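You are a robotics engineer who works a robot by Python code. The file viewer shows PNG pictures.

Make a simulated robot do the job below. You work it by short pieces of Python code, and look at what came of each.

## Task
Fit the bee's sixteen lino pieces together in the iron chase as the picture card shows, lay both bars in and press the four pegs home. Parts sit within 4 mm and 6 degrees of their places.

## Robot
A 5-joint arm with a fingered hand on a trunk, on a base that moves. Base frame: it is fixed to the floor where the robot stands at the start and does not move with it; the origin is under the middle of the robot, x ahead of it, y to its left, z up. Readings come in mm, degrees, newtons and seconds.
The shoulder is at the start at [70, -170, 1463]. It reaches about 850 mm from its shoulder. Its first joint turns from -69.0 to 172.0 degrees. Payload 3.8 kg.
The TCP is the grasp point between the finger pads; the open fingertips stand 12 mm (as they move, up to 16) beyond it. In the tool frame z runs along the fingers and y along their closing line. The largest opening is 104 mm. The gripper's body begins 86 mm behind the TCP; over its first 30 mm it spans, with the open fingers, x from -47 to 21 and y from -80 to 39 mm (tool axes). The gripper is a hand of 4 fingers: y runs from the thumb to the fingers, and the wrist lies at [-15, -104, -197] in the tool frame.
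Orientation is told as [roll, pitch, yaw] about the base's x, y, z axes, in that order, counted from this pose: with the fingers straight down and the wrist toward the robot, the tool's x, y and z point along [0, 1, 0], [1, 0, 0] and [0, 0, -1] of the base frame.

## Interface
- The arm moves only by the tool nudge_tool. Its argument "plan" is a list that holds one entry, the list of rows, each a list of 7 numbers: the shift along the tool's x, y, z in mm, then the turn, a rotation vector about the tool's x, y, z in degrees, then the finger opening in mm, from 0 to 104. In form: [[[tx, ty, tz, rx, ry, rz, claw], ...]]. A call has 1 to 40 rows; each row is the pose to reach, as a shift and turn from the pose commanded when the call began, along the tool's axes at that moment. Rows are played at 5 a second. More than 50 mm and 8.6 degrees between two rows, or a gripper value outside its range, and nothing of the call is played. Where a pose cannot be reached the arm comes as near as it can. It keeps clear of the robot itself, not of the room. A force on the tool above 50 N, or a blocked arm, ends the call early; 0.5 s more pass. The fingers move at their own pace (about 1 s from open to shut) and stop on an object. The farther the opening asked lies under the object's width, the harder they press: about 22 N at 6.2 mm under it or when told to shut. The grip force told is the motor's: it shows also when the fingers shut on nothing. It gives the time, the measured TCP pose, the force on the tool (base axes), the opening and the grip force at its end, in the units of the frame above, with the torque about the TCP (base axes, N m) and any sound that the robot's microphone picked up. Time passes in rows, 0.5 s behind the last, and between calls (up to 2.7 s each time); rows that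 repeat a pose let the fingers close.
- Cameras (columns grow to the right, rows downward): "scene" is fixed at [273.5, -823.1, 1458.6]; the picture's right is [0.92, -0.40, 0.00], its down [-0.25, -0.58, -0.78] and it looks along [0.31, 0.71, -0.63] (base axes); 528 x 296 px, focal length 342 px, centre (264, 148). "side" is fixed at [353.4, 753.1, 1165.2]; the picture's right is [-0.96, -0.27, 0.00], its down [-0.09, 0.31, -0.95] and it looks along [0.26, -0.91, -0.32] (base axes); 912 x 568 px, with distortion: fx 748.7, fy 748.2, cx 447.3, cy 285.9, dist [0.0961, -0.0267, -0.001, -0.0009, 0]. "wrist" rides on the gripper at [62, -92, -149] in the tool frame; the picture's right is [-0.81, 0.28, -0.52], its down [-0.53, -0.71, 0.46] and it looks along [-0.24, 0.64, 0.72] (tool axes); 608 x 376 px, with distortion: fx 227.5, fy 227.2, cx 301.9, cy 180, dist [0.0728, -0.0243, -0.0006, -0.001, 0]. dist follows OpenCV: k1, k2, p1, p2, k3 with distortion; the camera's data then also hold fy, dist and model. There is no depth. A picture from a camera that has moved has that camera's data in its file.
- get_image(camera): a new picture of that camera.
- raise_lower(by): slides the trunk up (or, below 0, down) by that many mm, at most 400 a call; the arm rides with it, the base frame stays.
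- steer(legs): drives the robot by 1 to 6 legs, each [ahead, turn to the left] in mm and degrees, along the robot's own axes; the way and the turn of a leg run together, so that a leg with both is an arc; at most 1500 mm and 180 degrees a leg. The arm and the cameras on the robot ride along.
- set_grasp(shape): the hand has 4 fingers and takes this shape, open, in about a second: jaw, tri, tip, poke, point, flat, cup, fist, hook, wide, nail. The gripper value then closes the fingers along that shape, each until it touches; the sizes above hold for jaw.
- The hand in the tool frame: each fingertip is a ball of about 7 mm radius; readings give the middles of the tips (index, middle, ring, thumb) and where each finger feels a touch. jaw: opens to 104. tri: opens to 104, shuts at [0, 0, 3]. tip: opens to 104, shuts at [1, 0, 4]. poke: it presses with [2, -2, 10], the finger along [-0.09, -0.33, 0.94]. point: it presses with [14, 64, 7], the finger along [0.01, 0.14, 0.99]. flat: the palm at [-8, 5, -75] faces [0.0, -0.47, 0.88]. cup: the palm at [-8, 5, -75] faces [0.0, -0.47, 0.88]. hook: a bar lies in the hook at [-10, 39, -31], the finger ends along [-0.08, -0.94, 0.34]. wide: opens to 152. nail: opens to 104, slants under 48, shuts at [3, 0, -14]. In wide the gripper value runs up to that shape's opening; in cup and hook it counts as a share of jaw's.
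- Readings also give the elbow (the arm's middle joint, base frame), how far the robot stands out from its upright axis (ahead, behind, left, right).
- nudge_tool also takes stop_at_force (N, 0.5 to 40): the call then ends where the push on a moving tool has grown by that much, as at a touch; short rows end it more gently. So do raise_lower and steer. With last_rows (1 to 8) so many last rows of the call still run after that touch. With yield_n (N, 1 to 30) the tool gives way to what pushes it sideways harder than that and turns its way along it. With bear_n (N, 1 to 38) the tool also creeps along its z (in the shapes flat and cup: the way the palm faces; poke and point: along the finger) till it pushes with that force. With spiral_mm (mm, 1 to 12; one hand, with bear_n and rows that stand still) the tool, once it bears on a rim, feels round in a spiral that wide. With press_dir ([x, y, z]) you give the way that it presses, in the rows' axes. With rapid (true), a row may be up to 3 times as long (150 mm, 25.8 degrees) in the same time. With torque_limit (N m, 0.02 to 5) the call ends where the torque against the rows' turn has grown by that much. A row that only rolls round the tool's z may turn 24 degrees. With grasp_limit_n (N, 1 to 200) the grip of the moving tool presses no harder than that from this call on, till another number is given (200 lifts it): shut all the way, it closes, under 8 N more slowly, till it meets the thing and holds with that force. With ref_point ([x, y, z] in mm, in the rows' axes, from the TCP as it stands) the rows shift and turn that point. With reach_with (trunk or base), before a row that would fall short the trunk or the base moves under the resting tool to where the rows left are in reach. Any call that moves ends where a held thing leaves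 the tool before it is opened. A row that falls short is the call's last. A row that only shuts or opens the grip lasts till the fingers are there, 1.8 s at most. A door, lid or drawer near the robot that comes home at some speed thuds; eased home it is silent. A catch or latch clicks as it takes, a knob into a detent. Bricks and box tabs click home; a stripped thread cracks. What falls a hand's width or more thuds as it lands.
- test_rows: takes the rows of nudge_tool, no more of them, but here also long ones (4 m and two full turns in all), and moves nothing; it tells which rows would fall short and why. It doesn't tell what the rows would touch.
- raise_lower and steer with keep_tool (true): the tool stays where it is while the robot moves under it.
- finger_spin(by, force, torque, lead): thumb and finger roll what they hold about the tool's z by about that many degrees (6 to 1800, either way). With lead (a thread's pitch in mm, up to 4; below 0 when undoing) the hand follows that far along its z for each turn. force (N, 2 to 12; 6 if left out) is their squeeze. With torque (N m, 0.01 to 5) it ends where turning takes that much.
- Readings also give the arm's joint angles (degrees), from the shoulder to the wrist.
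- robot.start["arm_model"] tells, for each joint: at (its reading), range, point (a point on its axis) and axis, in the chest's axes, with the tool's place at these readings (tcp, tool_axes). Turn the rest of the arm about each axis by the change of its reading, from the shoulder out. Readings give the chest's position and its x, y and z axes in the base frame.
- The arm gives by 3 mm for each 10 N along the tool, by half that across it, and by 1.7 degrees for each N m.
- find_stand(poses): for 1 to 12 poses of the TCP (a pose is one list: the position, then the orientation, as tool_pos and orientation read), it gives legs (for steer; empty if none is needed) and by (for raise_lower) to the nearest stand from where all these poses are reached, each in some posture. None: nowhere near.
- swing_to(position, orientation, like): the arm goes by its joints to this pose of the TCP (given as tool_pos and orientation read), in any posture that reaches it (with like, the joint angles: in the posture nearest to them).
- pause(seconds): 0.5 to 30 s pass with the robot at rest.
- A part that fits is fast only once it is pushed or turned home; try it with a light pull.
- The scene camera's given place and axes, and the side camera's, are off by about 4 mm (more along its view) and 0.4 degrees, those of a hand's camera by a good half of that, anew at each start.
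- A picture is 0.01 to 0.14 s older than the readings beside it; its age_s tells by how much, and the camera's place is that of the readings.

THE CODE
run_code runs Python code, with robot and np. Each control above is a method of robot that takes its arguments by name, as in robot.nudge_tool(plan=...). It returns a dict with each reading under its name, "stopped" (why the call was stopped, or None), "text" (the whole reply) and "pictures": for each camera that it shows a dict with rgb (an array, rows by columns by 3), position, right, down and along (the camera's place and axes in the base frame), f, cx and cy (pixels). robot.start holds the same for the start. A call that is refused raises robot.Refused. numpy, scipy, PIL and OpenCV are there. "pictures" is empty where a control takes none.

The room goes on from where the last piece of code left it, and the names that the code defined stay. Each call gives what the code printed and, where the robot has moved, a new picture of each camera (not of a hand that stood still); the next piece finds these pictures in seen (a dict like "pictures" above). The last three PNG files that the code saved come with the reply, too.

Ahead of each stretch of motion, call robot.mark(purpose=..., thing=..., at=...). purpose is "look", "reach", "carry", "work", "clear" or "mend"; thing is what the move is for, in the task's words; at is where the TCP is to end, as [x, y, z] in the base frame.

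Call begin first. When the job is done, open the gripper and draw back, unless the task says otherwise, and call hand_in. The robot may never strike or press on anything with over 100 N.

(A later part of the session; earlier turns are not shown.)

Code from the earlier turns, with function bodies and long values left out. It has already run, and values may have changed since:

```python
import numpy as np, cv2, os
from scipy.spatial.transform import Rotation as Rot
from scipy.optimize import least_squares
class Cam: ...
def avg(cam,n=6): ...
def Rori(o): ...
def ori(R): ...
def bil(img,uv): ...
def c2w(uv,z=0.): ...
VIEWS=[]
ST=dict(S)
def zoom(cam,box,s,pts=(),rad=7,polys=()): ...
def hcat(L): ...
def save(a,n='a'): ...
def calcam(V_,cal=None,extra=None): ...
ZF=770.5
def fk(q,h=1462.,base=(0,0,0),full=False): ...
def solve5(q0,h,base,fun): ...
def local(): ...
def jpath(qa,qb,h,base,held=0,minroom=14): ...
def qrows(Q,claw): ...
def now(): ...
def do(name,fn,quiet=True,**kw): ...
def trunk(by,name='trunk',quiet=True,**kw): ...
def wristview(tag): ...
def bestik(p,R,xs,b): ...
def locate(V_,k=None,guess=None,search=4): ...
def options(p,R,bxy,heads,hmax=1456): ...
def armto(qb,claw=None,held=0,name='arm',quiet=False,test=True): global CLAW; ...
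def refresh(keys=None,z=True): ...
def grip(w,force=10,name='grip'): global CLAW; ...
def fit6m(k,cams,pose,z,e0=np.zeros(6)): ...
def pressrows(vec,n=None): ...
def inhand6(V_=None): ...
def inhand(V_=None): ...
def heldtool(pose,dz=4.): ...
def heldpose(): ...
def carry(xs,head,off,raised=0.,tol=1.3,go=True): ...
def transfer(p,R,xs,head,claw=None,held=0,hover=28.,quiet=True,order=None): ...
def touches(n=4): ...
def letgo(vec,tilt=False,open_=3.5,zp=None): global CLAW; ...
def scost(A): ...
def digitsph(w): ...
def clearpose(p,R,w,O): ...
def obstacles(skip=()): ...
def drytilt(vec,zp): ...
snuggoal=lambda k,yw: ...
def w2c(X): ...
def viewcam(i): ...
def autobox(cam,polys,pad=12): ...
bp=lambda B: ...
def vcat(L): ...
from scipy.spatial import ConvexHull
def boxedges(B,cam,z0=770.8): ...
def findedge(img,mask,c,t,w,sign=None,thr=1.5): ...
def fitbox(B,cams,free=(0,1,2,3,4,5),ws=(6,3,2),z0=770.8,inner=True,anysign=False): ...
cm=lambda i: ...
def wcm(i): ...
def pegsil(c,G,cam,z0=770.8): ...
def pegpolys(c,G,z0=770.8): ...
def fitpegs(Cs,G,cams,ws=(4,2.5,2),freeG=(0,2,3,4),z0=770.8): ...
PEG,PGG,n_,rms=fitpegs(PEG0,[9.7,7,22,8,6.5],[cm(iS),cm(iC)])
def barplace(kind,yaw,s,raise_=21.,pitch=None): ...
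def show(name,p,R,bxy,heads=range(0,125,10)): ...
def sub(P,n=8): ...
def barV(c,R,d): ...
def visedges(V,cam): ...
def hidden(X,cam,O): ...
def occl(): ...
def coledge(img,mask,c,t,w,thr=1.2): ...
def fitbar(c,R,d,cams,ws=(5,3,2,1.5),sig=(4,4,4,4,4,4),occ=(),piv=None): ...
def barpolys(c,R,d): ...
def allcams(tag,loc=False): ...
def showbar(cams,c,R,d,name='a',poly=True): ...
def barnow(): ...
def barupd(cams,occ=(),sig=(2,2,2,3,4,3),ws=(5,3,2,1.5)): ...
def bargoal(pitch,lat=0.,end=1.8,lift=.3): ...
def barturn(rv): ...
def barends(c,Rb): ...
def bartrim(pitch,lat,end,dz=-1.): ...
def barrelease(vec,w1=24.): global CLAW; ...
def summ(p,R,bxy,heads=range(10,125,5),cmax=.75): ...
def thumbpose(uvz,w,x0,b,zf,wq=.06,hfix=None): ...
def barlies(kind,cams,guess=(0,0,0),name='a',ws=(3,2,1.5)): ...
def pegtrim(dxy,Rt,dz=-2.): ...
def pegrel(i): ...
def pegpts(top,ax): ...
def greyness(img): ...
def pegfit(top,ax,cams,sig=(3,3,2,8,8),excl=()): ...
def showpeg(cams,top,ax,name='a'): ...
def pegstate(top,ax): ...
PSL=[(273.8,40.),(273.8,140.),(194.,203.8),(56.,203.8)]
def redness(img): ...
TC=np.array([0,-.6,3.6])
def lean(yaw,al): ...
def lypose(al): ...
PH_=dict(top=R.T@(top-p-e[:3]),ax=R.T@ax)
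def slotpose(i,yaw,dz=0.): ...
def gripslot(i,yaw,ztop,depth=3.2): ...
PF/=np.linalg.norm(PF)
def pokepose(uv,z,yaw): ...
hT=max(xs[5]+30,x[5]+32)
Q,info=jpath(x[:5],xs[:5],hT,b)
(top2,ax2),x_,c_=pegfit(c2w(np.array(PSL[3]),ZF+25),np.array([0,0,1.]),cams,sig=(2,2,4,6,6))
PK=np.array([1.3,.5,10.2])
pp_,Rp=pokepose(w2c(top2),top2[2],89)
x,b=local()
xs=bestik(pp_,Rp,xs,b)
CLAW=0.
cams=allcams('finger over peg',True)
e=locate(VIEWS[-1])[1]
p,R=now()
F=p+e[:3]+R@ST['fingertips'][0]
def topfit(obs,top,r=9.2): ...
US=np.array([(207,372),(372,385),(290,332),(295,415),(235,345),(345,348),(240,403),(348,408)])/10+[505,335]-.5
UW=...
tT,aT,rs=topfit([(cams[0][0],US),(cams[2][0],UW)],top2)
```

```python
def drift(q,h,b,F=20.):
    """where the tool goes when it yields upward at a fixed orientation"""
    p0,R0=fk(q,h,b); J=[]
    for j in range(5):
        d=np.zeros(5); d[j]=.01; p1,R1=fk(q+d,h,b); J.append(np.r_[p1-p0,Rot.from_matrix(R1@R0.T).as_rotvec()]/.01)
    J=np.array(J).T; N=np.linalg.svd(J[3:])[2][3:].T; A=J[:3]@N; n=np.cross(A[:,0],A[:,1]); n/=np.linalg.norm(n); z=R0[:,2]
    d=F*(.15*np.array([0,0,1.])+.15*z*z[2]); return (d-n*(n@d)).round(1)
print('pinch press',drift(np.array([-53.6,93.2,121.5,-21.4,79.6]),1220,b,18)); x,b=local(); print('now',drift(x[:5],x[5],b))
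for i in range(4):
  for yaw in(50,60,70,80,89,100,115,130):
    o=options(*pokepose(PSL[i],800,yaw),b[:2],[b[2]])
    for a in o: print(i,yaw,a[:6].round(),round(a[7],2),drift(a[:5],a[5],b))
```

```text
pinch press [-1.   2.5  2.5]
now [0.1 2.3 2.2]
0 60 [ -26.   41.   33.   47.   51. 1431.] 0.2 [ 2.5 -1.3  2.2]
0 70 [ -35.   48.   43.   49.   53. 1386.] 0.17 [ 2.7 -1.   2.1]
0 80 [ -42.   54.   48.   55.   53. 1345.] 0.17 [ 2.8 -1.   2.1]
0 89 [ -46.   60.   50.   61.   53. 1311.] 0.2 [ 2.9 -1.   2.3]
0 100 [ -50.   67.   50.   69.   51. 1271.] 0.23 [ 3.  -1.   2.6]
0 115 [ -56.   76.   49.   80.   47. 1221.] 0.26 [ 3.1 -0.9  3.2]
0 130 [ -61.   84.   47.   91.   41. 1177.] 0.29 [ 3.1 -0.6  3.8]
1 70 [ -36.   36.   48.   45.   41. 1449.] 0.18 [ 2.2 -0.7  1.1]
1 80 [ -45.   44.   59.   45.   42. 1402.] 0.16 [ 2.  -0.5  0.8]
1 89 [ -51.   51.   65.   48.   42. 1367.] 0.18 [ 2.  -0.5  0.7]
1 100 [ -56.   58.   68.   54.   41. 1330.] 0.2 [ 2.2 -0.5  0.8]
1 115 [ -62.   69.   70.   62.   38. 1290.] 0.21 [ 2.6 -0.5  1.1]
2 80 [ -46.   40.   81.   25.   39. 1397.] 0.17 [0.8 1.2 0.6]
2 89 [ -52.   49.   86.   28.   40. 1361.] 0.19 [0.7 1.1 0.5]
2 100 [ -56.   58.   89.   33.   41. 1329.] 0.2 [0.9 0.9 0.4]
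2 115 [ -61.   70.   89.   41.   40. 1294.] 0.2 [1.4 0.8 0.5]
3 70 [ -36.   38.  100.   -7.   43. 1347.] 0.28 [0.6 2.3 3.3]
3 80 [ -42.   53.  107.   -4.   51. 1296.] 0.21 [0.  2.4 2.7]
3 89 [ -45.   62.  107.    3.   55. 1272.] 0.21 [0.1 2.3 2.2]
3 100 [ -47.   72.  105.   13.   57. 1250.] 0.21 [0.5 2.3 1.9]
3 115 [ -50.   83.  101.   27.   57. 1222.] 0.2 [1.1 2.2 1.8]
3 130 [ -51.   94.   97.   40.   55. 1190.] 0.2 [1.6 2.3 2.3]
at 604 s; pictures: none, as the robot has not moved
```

```python
robot.mark(purpose='work',thing='press the near left peg home',at=(now()[0]-[0,0,15]).round().tolist())
z0=now()[0][2]; r=trunk(-14,'touch',False,stop_at_force=3); print(ST.get('touch'),ST['fingertips'][0],z0-now()[0][2])
def slide(dxy,dz,name='slide',**kw):
    x,b=local(); p,R=now(); P=p+R@PK+np.r_[dxy,dz]
    q=solve5(x[:5],x[5],b,lambda p_,R_:np.r_[10*(p_+R_@PK-P),Rot.from_matrix(R_@R.T).as_rotvec(degrees=True)])
    rows=qrows(np.array([x[:5]+(q-x[:5])*s for s in(1/3,2/3,1)]),CLAW); return do(name,robot.nudge_tool,False,plan=[rows],**kw)
slide([1.2,-2.8],-1.8); print(ST.get('touch'),ST['fingertips'][0])
cams=allcams('uprighted',True); showpeg(cams,c2w(np.array(PSL[3]),ZF+24.5),np.array([0,0,1.]))
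```

```text
touch t 605.3 p [476.6 -25.2 807.5] o [  5.6 -19.2  88.3] F [0.6, -0.7, 3.1] w 0.1 0.0 res [-0.4 -1.   1.4] STOP the force on the tool changed by as much as was asked; the commanded pose is now the measured one 
[[-2.2, 0.8, 8.8], None, None, None] [2.6, 0.3, 2.7] 12.051445741114321
slide t 606.4 p [477.4 -27.4 806. ] o [  5.6 -19.4  88.4] F [-1.6, 0.0, 5.0] w 0.1 0.1 res [-0.7  0.   2.4]  
[[-3.2, 3.5, 9.2], None, None, None] [1.9, 3.4, 4.0]
at 606 s; pictures: scene, wrist, side, a.png
```

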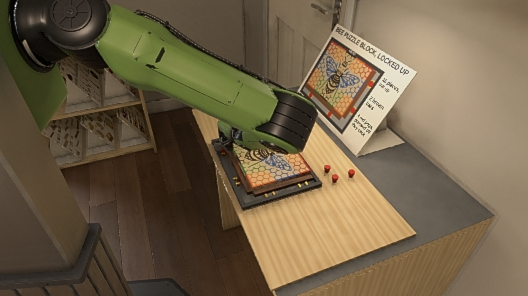

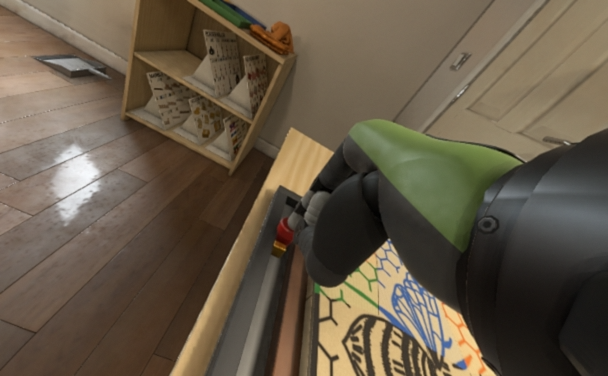

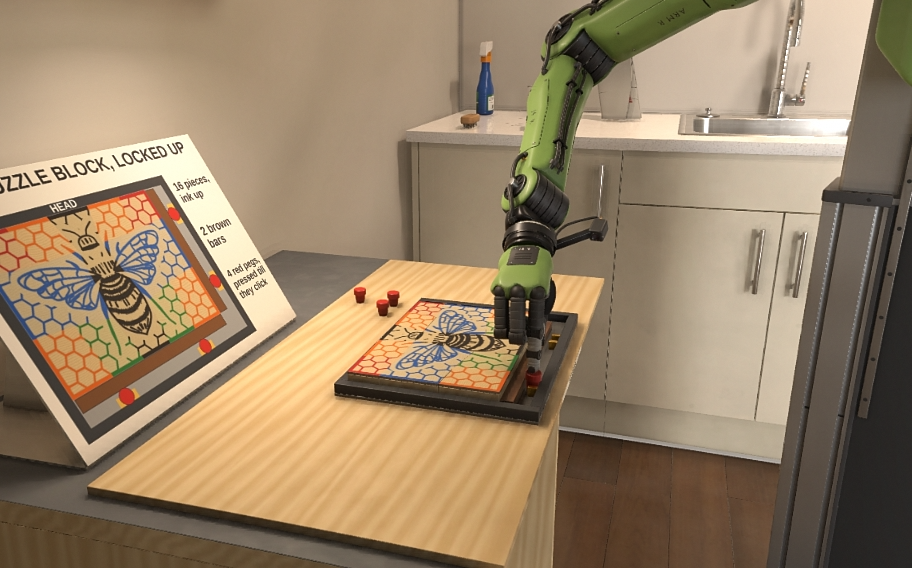

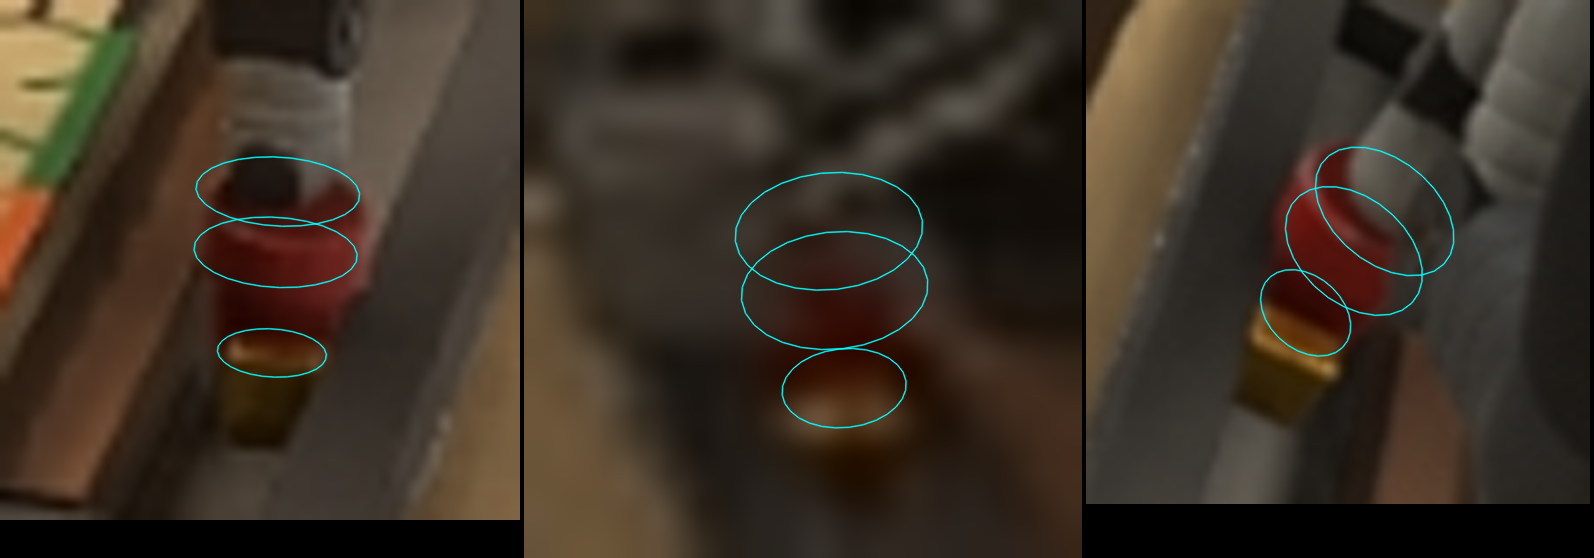

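```python
z0=now()[0][2]; r=trunk(-12,'press',False,stop_at_force=22); print(ST.get('touch'),ST['fingertips'][0],z0-now()[0][2]); print(r['text'][-250:])
cams=allcams('pressed',True); showpeg(cams,c2w(np.array(PSL[3]),ZF+20.3),np.array([0,0,1.]))
```

```text
press t 607.8 p [479.7 -21.  802.2] o [  5.5 -20.1  88.9] F [2.0, 1.1, 8.6] w 0.1 0.3 res [ 0.7  0.4 -0.9] STOP the force on the tool changed by as much as was asked; the commanded pose is now the measured one {'heard': 'snap'}
[[-0.4, -2.7, 7.6], None, None, None] [3.3, -2.1, 2.3] 3.760915988249394
n: [44.5, -246.2, 1259.4]
chest axes: [[0.3082, 0.9513, 0.0001], [-0.9513, 0.3082, 0.0001], [0.0001, -0.0002, 1.0]]
heard: snap
stops so far: 1
stopped: the force on the tool changed by as much as was asked; the commanded pose is now the measured one
at 608 s; pictures: scene, wrist, side, a.png
```

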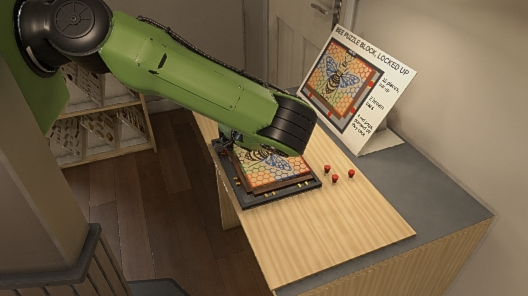

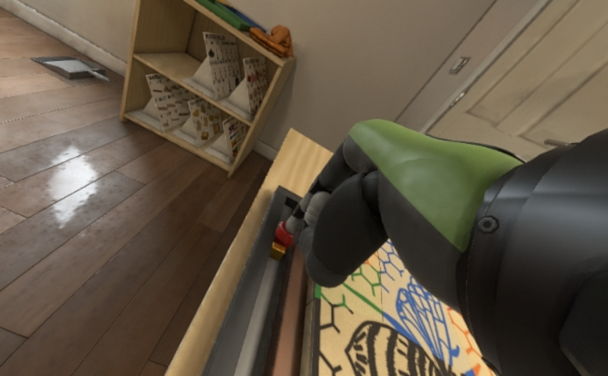

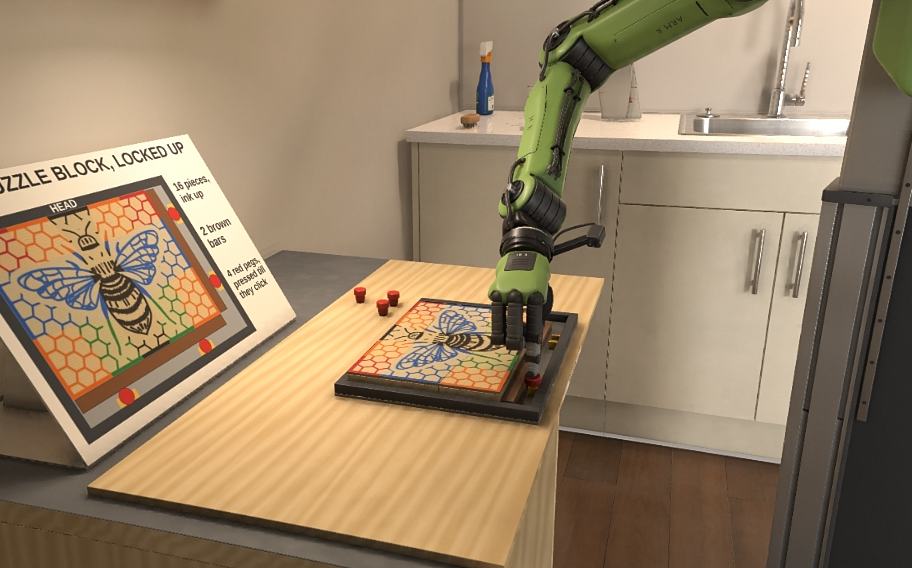

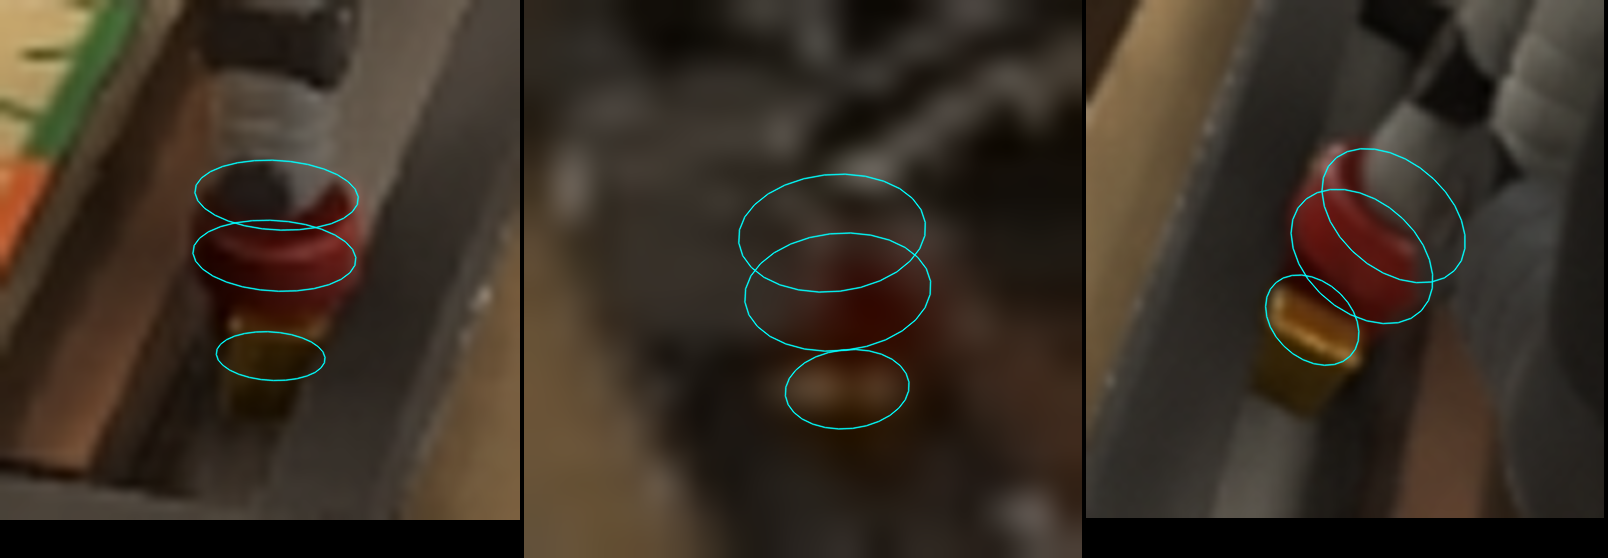

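```python
def pullcheck(i,yaw,xs,tag):
    global CLAW
    ps,Rs=gripslot(i,yaw,ZF+20.,2.4)
    V_=wristview('over seated'); e=locate(V_)[1]; p,R=now(); print('hand off',(p+e[:3]-ps).round(1))
    trunk(ps[2]-p[2]-.7*e[2],'onto',True,stop_at_force=3); z0=now()[0][2]
    grip(18,8); print(ST.get('touch'))
    robot.mark(purpose='work',thing='try the %s peg with a light pull'%tag,at=(now()[0]+[0,0,2]).round().tolist())
    r=trunk(5,'pull',False,stop_at_force=3); print('rose',round(now()[0][2]-z0,1),ST.get('touch'))
ps,Rs=gripslot(3,89,ZF+20.,2.4); robot.mark(purpose='reach',thing='the near left peg, for a light pull',at=ps.round().tolist())
trunk(26,'up',False)
do('shape',robot.set_grasp,True,shape='tip'); CLAW=ST['gripper_width']
x,b=local(); xs=bestik(ps,Rs,np.r_[-53.6,93.4,121.7,-21.6,79.8,1220],b); armto(xs[:5],32.); trunk(ps[2]+24-now()[0][2],'down',True)
cams=allcams('seated slot3',True); (top2,ax2),x_,c_=pegfit(c2w(np.array(PSL[3]),ZF+20),np.array([0,0,1.]),cams,sig=(2,2,4,6,6)); print(pegstate(top2,ax2),x_.round(1),c_); showpeg(cams,c2w(np.array(PSL[3]),ZF+20.3),np.array([0,0,1.]))
```

```text
up t 608.8 p [479.1 -23.1 826.5] o [  5.5 -19.8  88.8] F [0.1, -0.5, 1.0] w 0.1 0.1 res [-0.1 -0.4 -1.5]  
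arm t 611.8 {'room': 1, 'tilt': 21, 'length': 47, 'rows': 8} 8 dq 0.6
('top', array([ 55.5, 204.6,  23. ]), 'foot', array([ 53.7, 204.1,   2.8])) [-0.8  0.5  3.   5.1 -1.4] 33.59767241693511
at 613 s; pictures: scene, wrist, side, a.png
```

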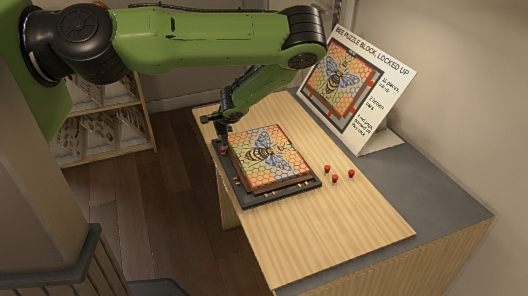

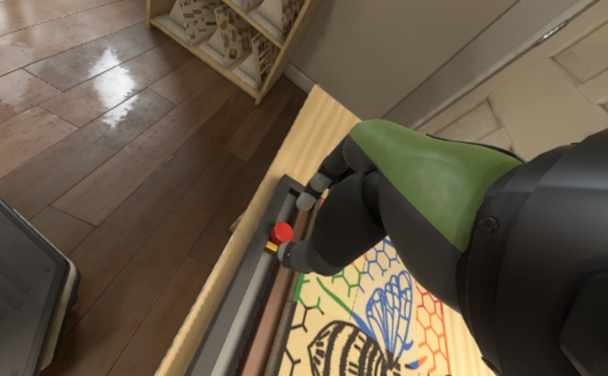

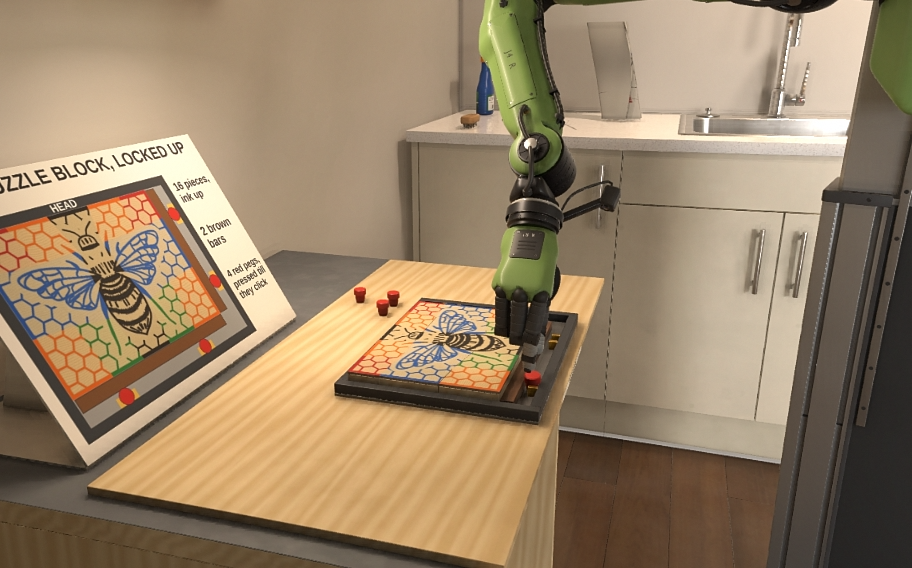

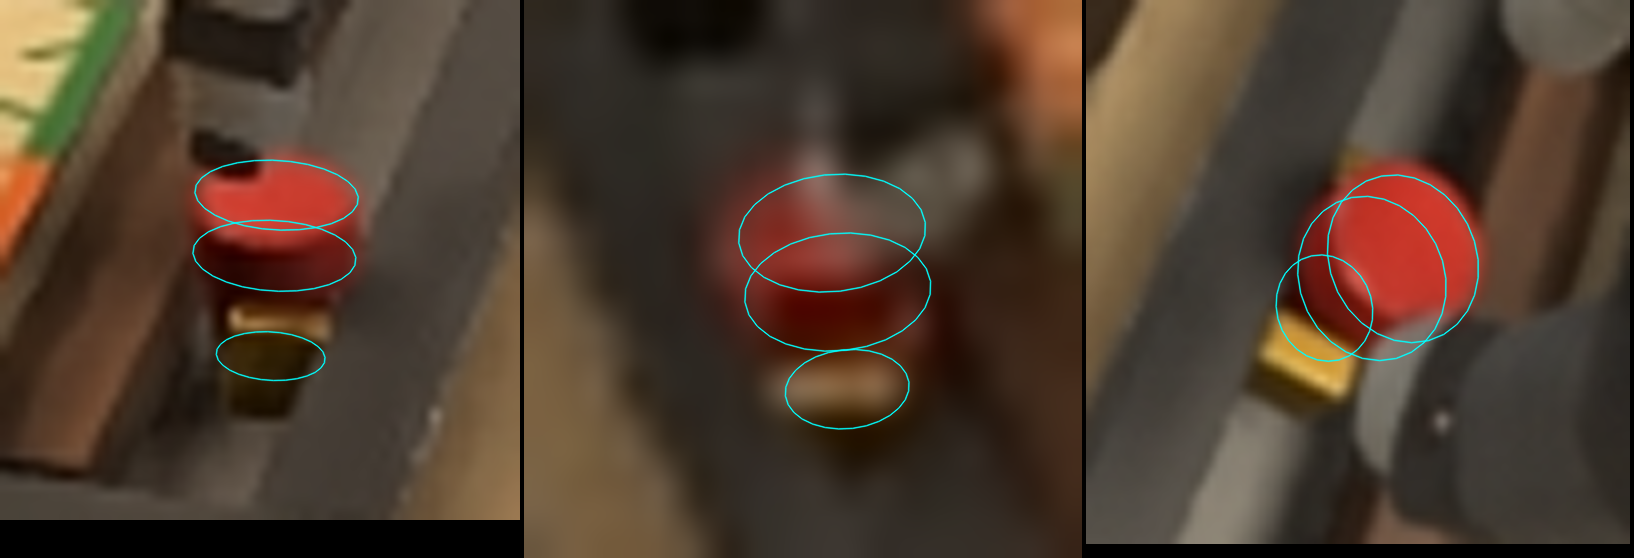

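```python
def topedge(cam,c3,r=9.2):
    """outline of the bright top face, by the red channel"""
    img=cam.img.astype(np.float32); f=(img[...,0]-.9*img[...,1])[...,None]; c=cam.proj(c3); s=cam.fx/((c3-cam.C)@cam.R[2]); U=[]
    for t in np.linspace(0,2*np.pi,36,endpoint=False):
        e=cam.proj(c3+r*np.array([np.cos(t),np.sin(t),0]))-c; k_=np.linspace(.3,1.9,81); P=c+k_[:,None]*e; v=bil(f,P).ravel(); v0=np.median(v[:12]); g=-np.gradient(v); i=np.argmax(g*(v>.35*v0)); w=np.maximum(g-.6*g[i],0)*(np.abs(np.arange(81)-i)<12); U.append(P.T@w/w.sum())
    return np.array(U)
def ellipse(U):
    (cx,cy),(a,b_),th=cv2.fitEllipse((U*20).astype(np.float32)); return np.round([cx/20,cy/20,a/20,b_/20,a/b_,th],2)
cS=calcam(dict(name='side',cam=Cam(avg('side',8))))
for n,c3 in [('peg%d'%i,np.r_[PEG[i],791.1]) for i in(1,2,3)]+[('slot3',c2w(np.array([54.,204.5]),ZF+20.8))]:
    U=topedge(cS,c3); d=c3-cS.C; print(n,ellipse(U),'upright would be',ellipse(cS.proj(c3+9.2*np.c_[np.cos(np.arange(12)*.52),np.sin(np.arange(12)*.52),np.zeros(12)])))
cW=cams[2][0]; UW=topedge(cW,c3); print(ellipse(UW),ellipse(cW.proj(c3+9.2*np.c_[np.cos(np.arange(12)*.52),np.sin(np.arange(12)*.52),np.zeros(12)])))
def dots(cam,U,s,h=16):
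    c=U.mean(0).astype(int); a=zoom(cam,(c[0]-h,c[1]-h,c[0]+h,c[1]+h+6),s); a0=a.copy()
    for u in U: cv2.circle(a,tuple(((u-c+h+.5)*s).astype(int).tolist()),2,(0,255,255),-1)
    return hcat([a0,a])
save(vcat([dots(cS,U,16),dots(cW,UW,13,20)]),'a')
```

```text
peg1 [381.71 301.18   5.08  13.15   0.39  83.37] upright would be [382.32 301.07   4.23  12.6    0.34  88.14]
peg2 [392.42 292.25   4.95  12.89   0.38  84.21] upright would be [392.75 291.94   3.95  12.15   0.32  88.5 ]
peg3 [359.39 288.76   4.89  11.93   0.41  90.46] upright would be [359.43 288.55   3.83  12.07   0.32  87.7 ]
slot3 [532.67 375.16   9.17  16.47   0.56  96.43] upright would be [532.45 374.42   6.94  16.33   0.43  93.31]
[282.13 231.87  18.82  22.83   0.82 101.57] [283.47 231.32  18.05  21.24   0.85 153.83]
at 613 s; pictures: a.png
```

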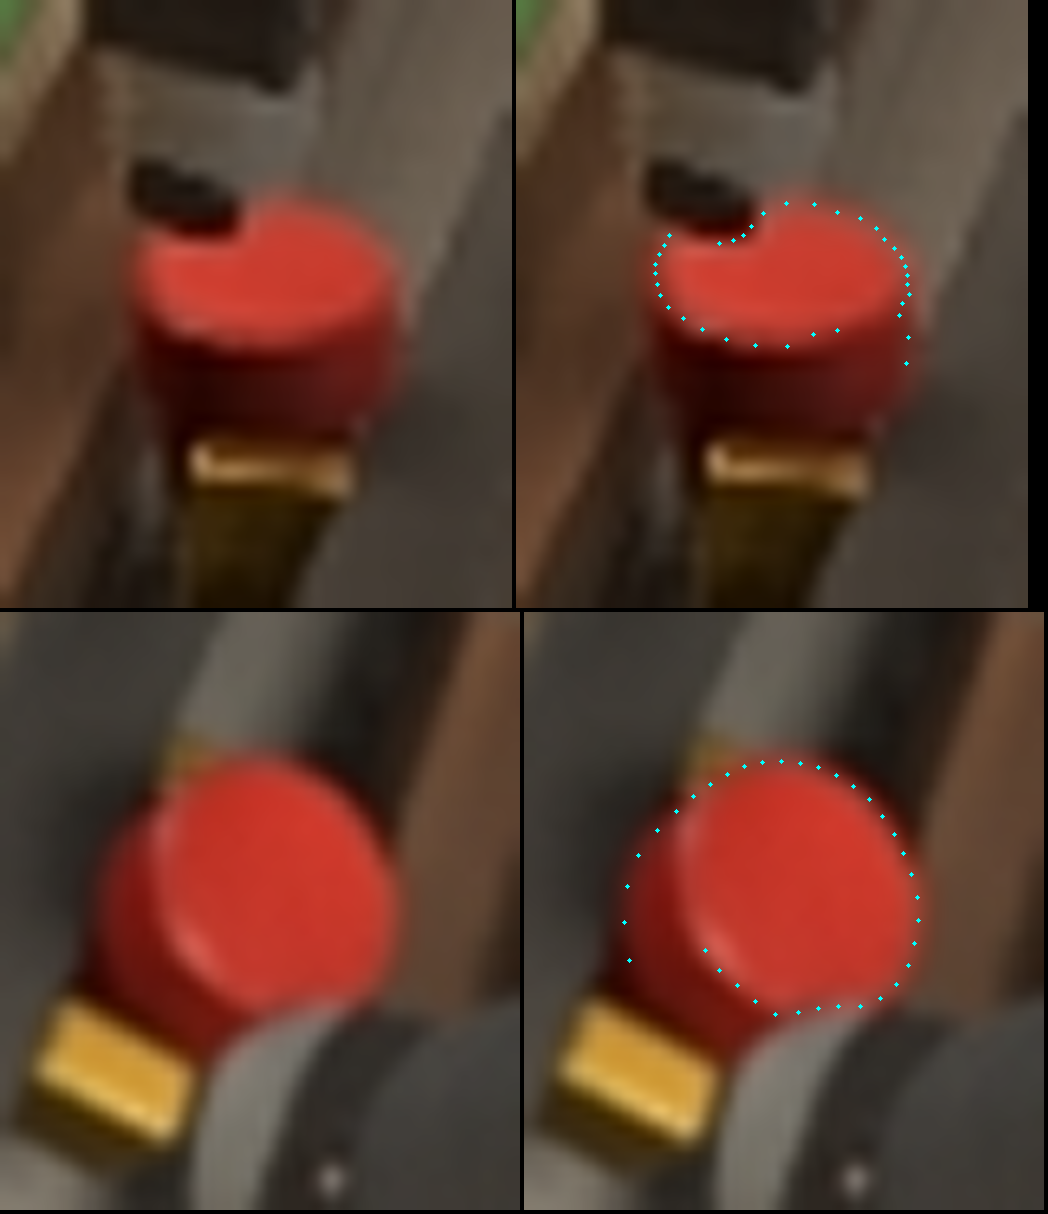

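```python
def topedge(cam,c3,r=9.2):
    img=cam.img.astype(np.float32); f=img[...,:1]; c=cam.proj(c3); U=[]
    for t in np.linspace(0,2*np.pi,48,endpoint=False):
        e=cam.proj(c3+r*np.array([np.cos(t),np.sin(t),0]))-c; k_=np.linspace(.3,1.9,81); P=c+k_[:,None]*e; v=bil(f,P).ravel(); v0=np.median(v[:12]); j=np.argmax(v<.80*v0)
        if j>0: U.append(P[j-1]+(P[j]-P[j-1])*(v[j-1]-.8*v0)/(v[j-1]-v[j]))
    return np.array(U)
def topfit2(obs,top,tilt=True):
    def res(x):
        ax=Rot.from_rotvec([x[3],x[4],0],degrees=True).as_matrix()[:,2]; a=np.cross(ax,[1,0,0]); a/=np.linalg.norm(a); b_=np.cross(ax,a); t=np.linspace(0,2*np.pi,90,endpoint=False)[:,None]; C=x[:3]+9.*(np.cos(t)*a+np.sin(t)*b_); out=[]
        for j,(cam,U) in enumerate(obs):
            eq=ConvexHull(cam.proj(C)).equations; out.append((U@eq[:,:2].T+eq[:,2]).max(1)-x[5+j])
        return np.concatenate(out+[(.01 if tilt else 10)*x[3:5],.1*x[5:]])
    r_=least_squares(res,np.r_[top,0,0,np.zeros(len(obs))],loss='cauchy',f_scale=.25); x=r_.x
    return x[:3],Rot.from_rotvec([x[3],x[4],0],degrees=True).as_matrix()[:,2],x[3:].round(1)
ims=[]
for tag,z in(('over peg in slot3',27.),('peg proud',24.5),('seated slot3',20.5)):
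    I=[i for i,v in enumerate(VIEWS) if v['tag']==tag]; cs_=[cm(I[0])[0],wcm(I[2])[0]]; c3=c2w(np.array([55.,204.5]),ZF+z); obs=[(c_,topedge(c_,c3)) for c_ in cs_]
    tT,aT,rs=topfit2(obs,c3); print(tag,pegstate(tT,aT),rs); ims.append(hcat([dots(obs[0][0],obs[0][1],9),dots(obs[1][0],obs[1][1],8,18)]))
for i in(1,2,3):
    c3=np.r_[PEG[i],791.1]; U=topedge(cS,c3); print(i,ellipse(U))
save(vcat(ims),'a')
```

```text
over peg in slot3 ('top', array([ 55.8, 203.4,  26.4]), 'foot', array([ 56.2, 204.2,   6.1])) [-0.9  2.3 -0.2  0. ]
peg proud ('top', array([ 54.7, 205.5,  24. ]), 'foot', array([ 55.4, 204.6,   3.8])) [-2.  -2.4 -0.1 -0.1]
seated slot3 ('top', array([ 54.5, 204.2,  20.4]), 'foot', array([ 57.2, 204. ,   0.3])) [-7.6 -0.3 -0.5  0. ]
1 [381.09 299.12   8.8   14.26   0.62  96.26]
2 [393.4  292.56   3.42  10.33   0.33  82.34]
3 [357.95 288.42   5.09  15.3    0.33  90.07]
at 613 s; pictures: a.png
```

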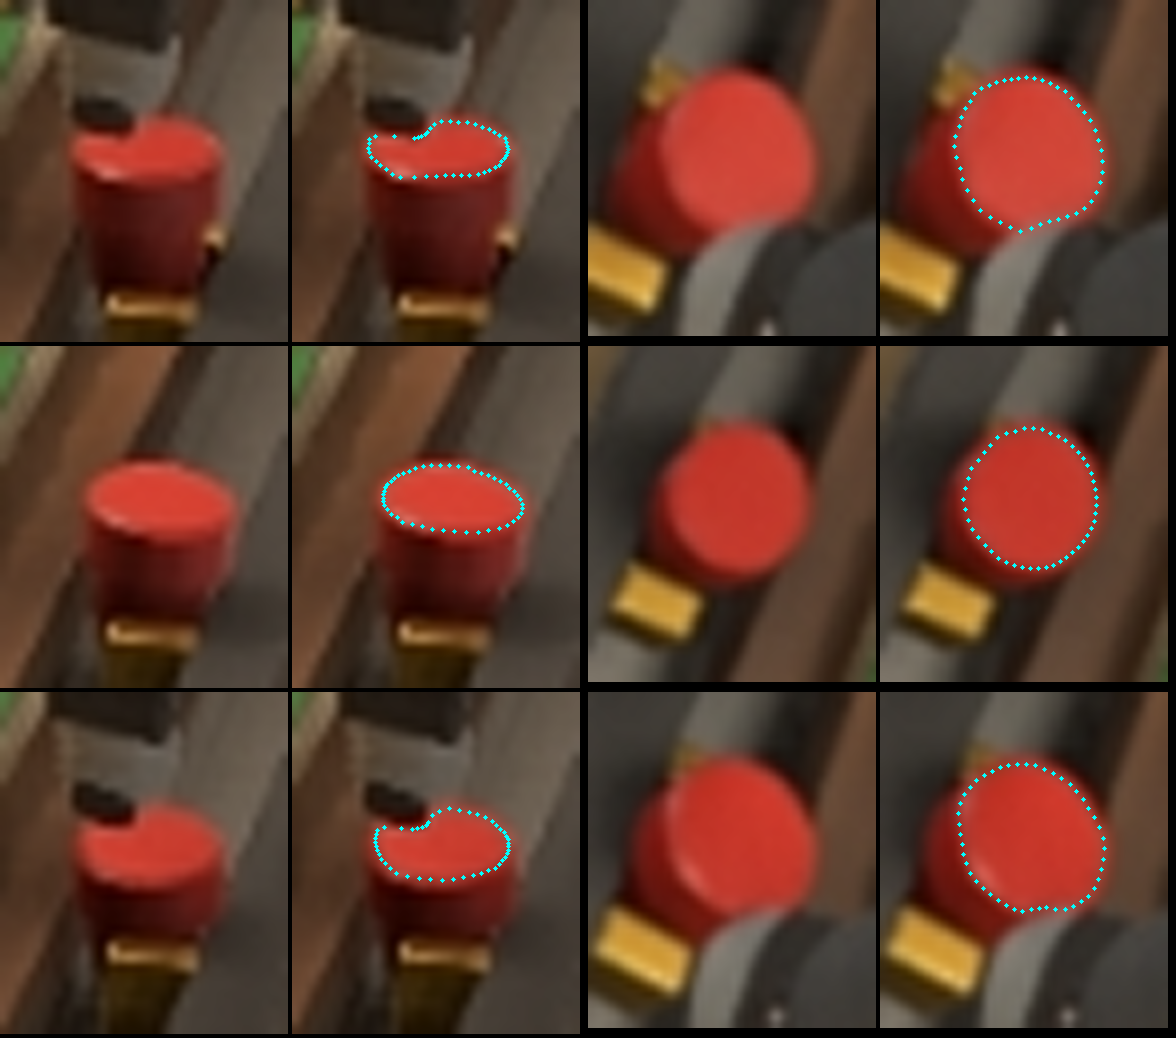

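```python
V_=wristview('over seated'); e=locate(V_)[1]; p,R=now(); print('hand off',(p+e[:3]-ps).round(1))
trunk(ps[2]+.3-p[2]-.7*e[2],'onto',False,stop_at_force=3)
grip(18,9); print(ST.get('touch'),ST['fingertips'])
robot.mark(purpose='work',thing='straighten the near left peg and try it with a light pull',at=(now()[0]+[0,-3,0]).round().tolist())
slide([0,-3.5],0.); print(ST.get('touch'),ST['fingertips'])
V_=wristview('straightening'); cam=locate(V_)[0]; c3=c2w(np.array([56.,204.]),ZF+20.4); t=np.linspace(0,6.28,30)[:,None]
save(zoom(cam,(260,190,330,260),11,polys=[c3+9.2*np.c_[np.cos(t),np.sin(t),0*t]]),'a')
```

```text
hand off [ 0.5 -0.1 25.1]
onto t 615.1 p [476.5 -23.4 795.8] o [ 0.1  0.2 89. ] F [-0.1, 0.4, -0.2] w 31.3 0.0 res [-1.1  0.3  0.1]  
grip t 616.6 p [476.5 -23.3 795.9] o [ 0.1  0.1 89. ] F [0.1, 2.6, 0.9] w 12.4 9.3 res [-0.7  0.8  0.6]  
[[-0.2, 9.9, 4.3], None, None, [0.9, -10.2, 2.8]] [[-0.3, 12.2, 4.0], [-9.6, -4.6, -51.3], [-24.6, -7.0, -60.8], [0.1, -14.9, 2.7]]
slide t 617.7 p [476.6 -25.  796.6] o [-1.4  0.9 88.2] F [-0.4, 6.1, 0.0] w 11.8 9.0 res [ 1.6  1.  -1. ]  
[[-0.4, 11.7, 6.4], None, None, [-0.2, -8.3, 3.0]] [[0.2, 13.7, 5.6], [-9.0, -2.6, -58.1], [-25.1, -3.8, -65.4], [-0.2, -13.9, 2.5]]
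at 618 s; pictures: scene, wrist, side, a.png
```

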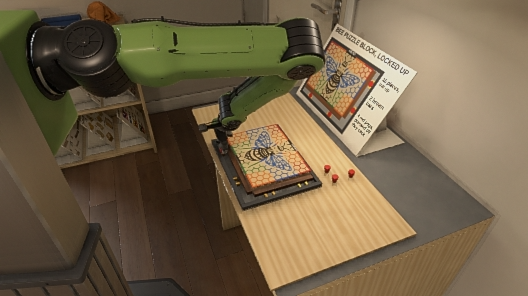

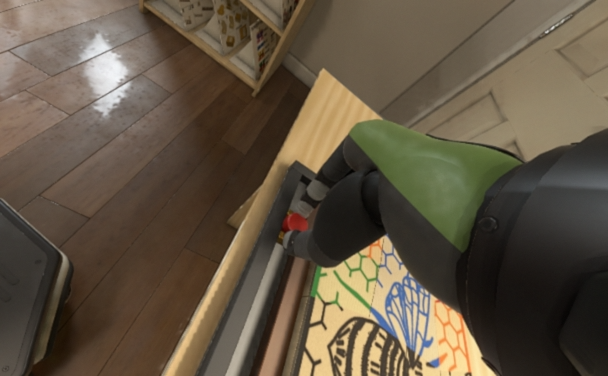

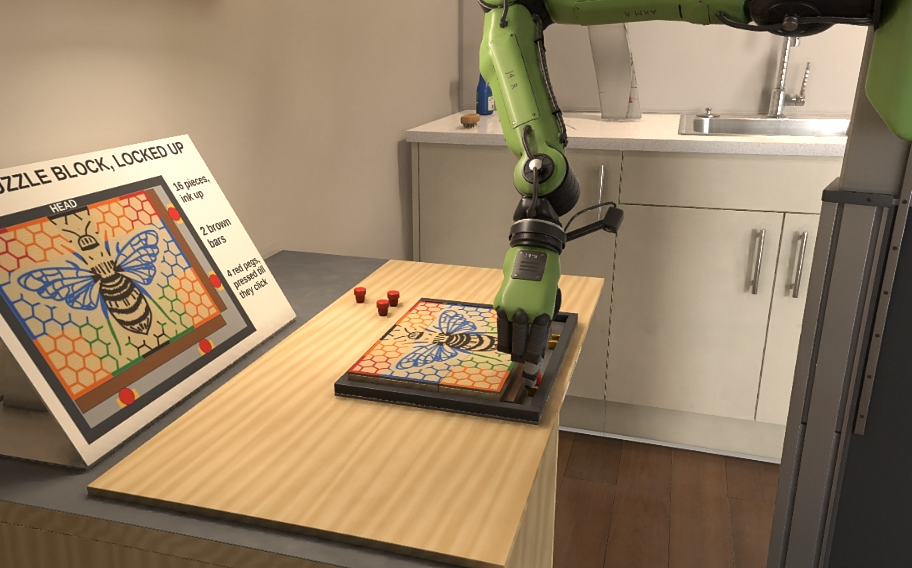

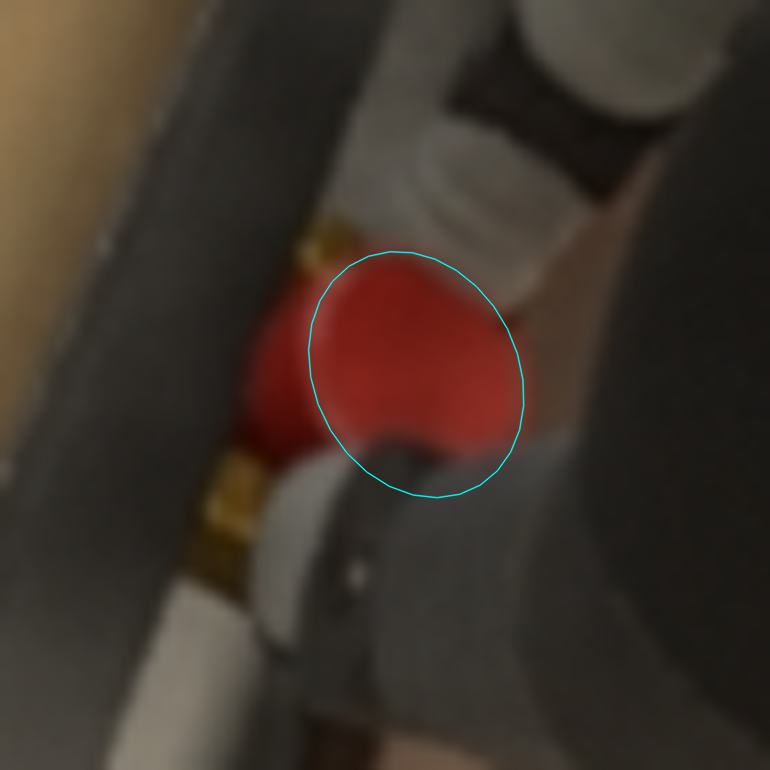

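```python
z0=now()[0][2]; r=trunk(4,'pull',False,stop_at_force=3); print('rose',round(now()[0][2]-z0,1),ST.get('touch'))
robot.mark(purpose='clear',thing='let go of the near left peg',at=now()[0].round().tolist())
do('release',robot.nudge_tool,False,plan=[[[0,0,0,0,0,0,34.]]]); CLAW=34.
pg=np.r_[PEG[1],791.3]; Rg=Rori([0,0,58]); x,b=local(); xs=options(pg,Rg,b[:2],[b[2]])[0]
robot.mark(purpose='reach',thing='the second red peg',at=pg.round().tolist())
trunk(xs[5]+848-pg[2]-x[5],'up',False)
def pegcheck(i,cams,z=20.4,name='a',use=(0,2)):
    cs_=[cams[j][0] for j in use]; c3=c2w(np.array(PSL[i]),ZF+z); obs=[(c_,topedge(c_,c3)) for c_ in cs_]
    tT,aT,rs=topfit2(obs,c3); obs=[(c_,topedge(c_,tT)) for c_ in cs_]; tT,aT,rs=topfit2(obs,tT); print('slot',i,pegstate(tT,aT),rs)
    if name: save(hcat([dots(c_,U,10) for c_,U in obs]),name)
    return tT,aT
cams=allcams('after pull 3',True); pegcheck(3,cams)
```

```text
pull t 618.8 p [476.3 -26.4 798.4] o [-1.5  1.1 88.1] F [-1.0, 3.3, 1.1] w 12.3 9.0 res [ 0.2  0.3 -0.2] STOP the force on the tool changed by as much as was asked; the commanded pose is now the measured one 
rose 1.9 [[0.4, 10.4, 5.6], None, None, [-0.4, -8.2, 4.7]]
release t 620.0 p [476.3 -25.9 799. ] o [-1.5  1.1 88.1] F [0.0, 0.2, -0.2] w 34.3 0.0 res [ 0.7  0.2 -0.6]  
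up t 621.9 p [476.1 -26.5 925.8] o [-1.5  1.  88. ] F [-0.3, -0.4, 0.1] w 33.4 0.0 res [-0.6 -0.6 -0.3]  
slot 3 ('top', array([ 56.7, 203.9,  20.9]), 'foot', array([ 56.8, 204.4,   0.7])) [-0.4  1.3 -0.4 -0.2]
at 622 s; pictures: scene, wrist, side, a.png
```

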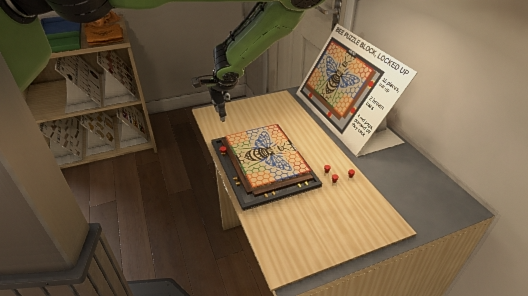

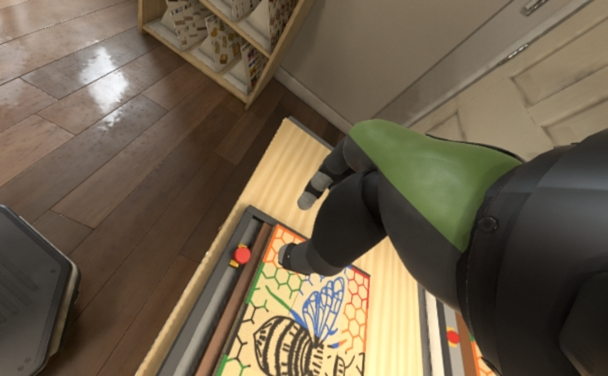

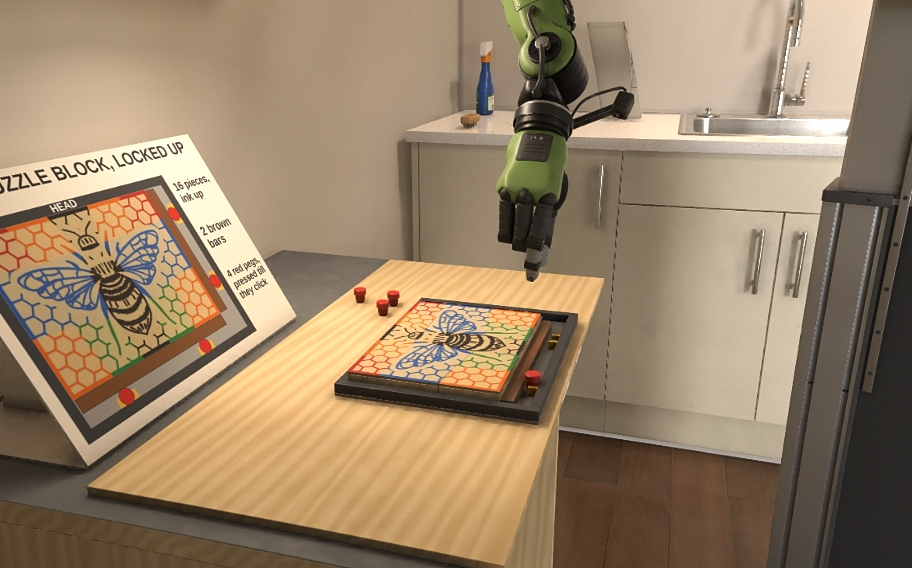

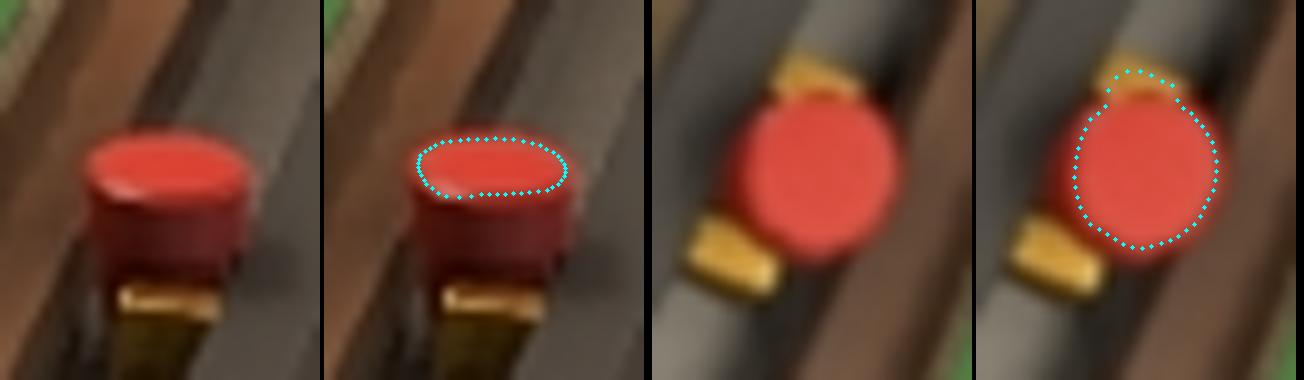

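```python
def pegfetch(i,yaw,go=True):
    global PH_
    Rg=Rori([0,0,yaw]); pg=np.r_[PEG[i],791.1-3.8]-Rg@TC; x,b=local()
    if go:
        xs=options(pg,Rg,b[:2],[b[2]])[0]; transfer(pg-[-.3,1.,0],Rg,xs,b[2],claw=32. if abs(CLAW-32)>3 else None,hover=22.)
    a,ez=pegrel(i); a=a+TC[:2]
    if np.abs(a).max()>1.4: pegtrim(-.7*(Rg@np.r_[a,0])[:2],Rg); a,ez=pegrel(i); a=a+TC[:2]
    assert np.abs(a).max()<1.9,a
    trunk(pg[2]-.7*ez-now()[0][2],'onto',False,stop_at_force=3)
    grip(18,6); print(ST.get('touch'),ST['fingertips'])
    cams=allcams('held peg%d'%i,True); e=locate(VIEWS[-1])[1]; p,R=now(); top=np.r_[PEG[i],791.1]; showpeg(cams,top,np.array([0,0,1.]))
    PH_=dict(top=R.T@(top-p-e[:3]),ax=R.T@[0,0,1.]); print(PH_); return cams
cams=pegfetch(1,58)
```

```text
arm t 624.4 {'room': 37, 'tilt': 3, 'length': 336, 'rows': 11} 11 dq 0.4
hand off the peg [0.3 2.4] [0.7 1.4] z bias 1.0 15
onto t 627.5 p [ 732.3 -216.8  790.6] o [-0.1  0.  58.2] F [-0.6, 0.3, 0.6] w 33.4 0.1 res [ 0.3 -0.2 -1. ]  
grip t 629.2 p [ 732.6 -217.3  790.3] o [-0.1  0.  58.2] F [-0.5, -0.2, 0.3] w 16.6 5.4 res [ 0.4  0.9 -0.4]  
[[-1.4, 9.1, 3.2], None, None, [-0.6, -9.1, 3.2]] [[0.6, 13.7, 4.0], [-8.5, -2.5, -51.9], [-25.0, -7.4, -60.5], [-0.5, -15.2, 3.0]]
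{'top': array([-0.91, -1.24,  0.21]), 'ax': array([-0., -0., -1.])}
at 629 s; pictures: scene, wrist, side, a.png
```

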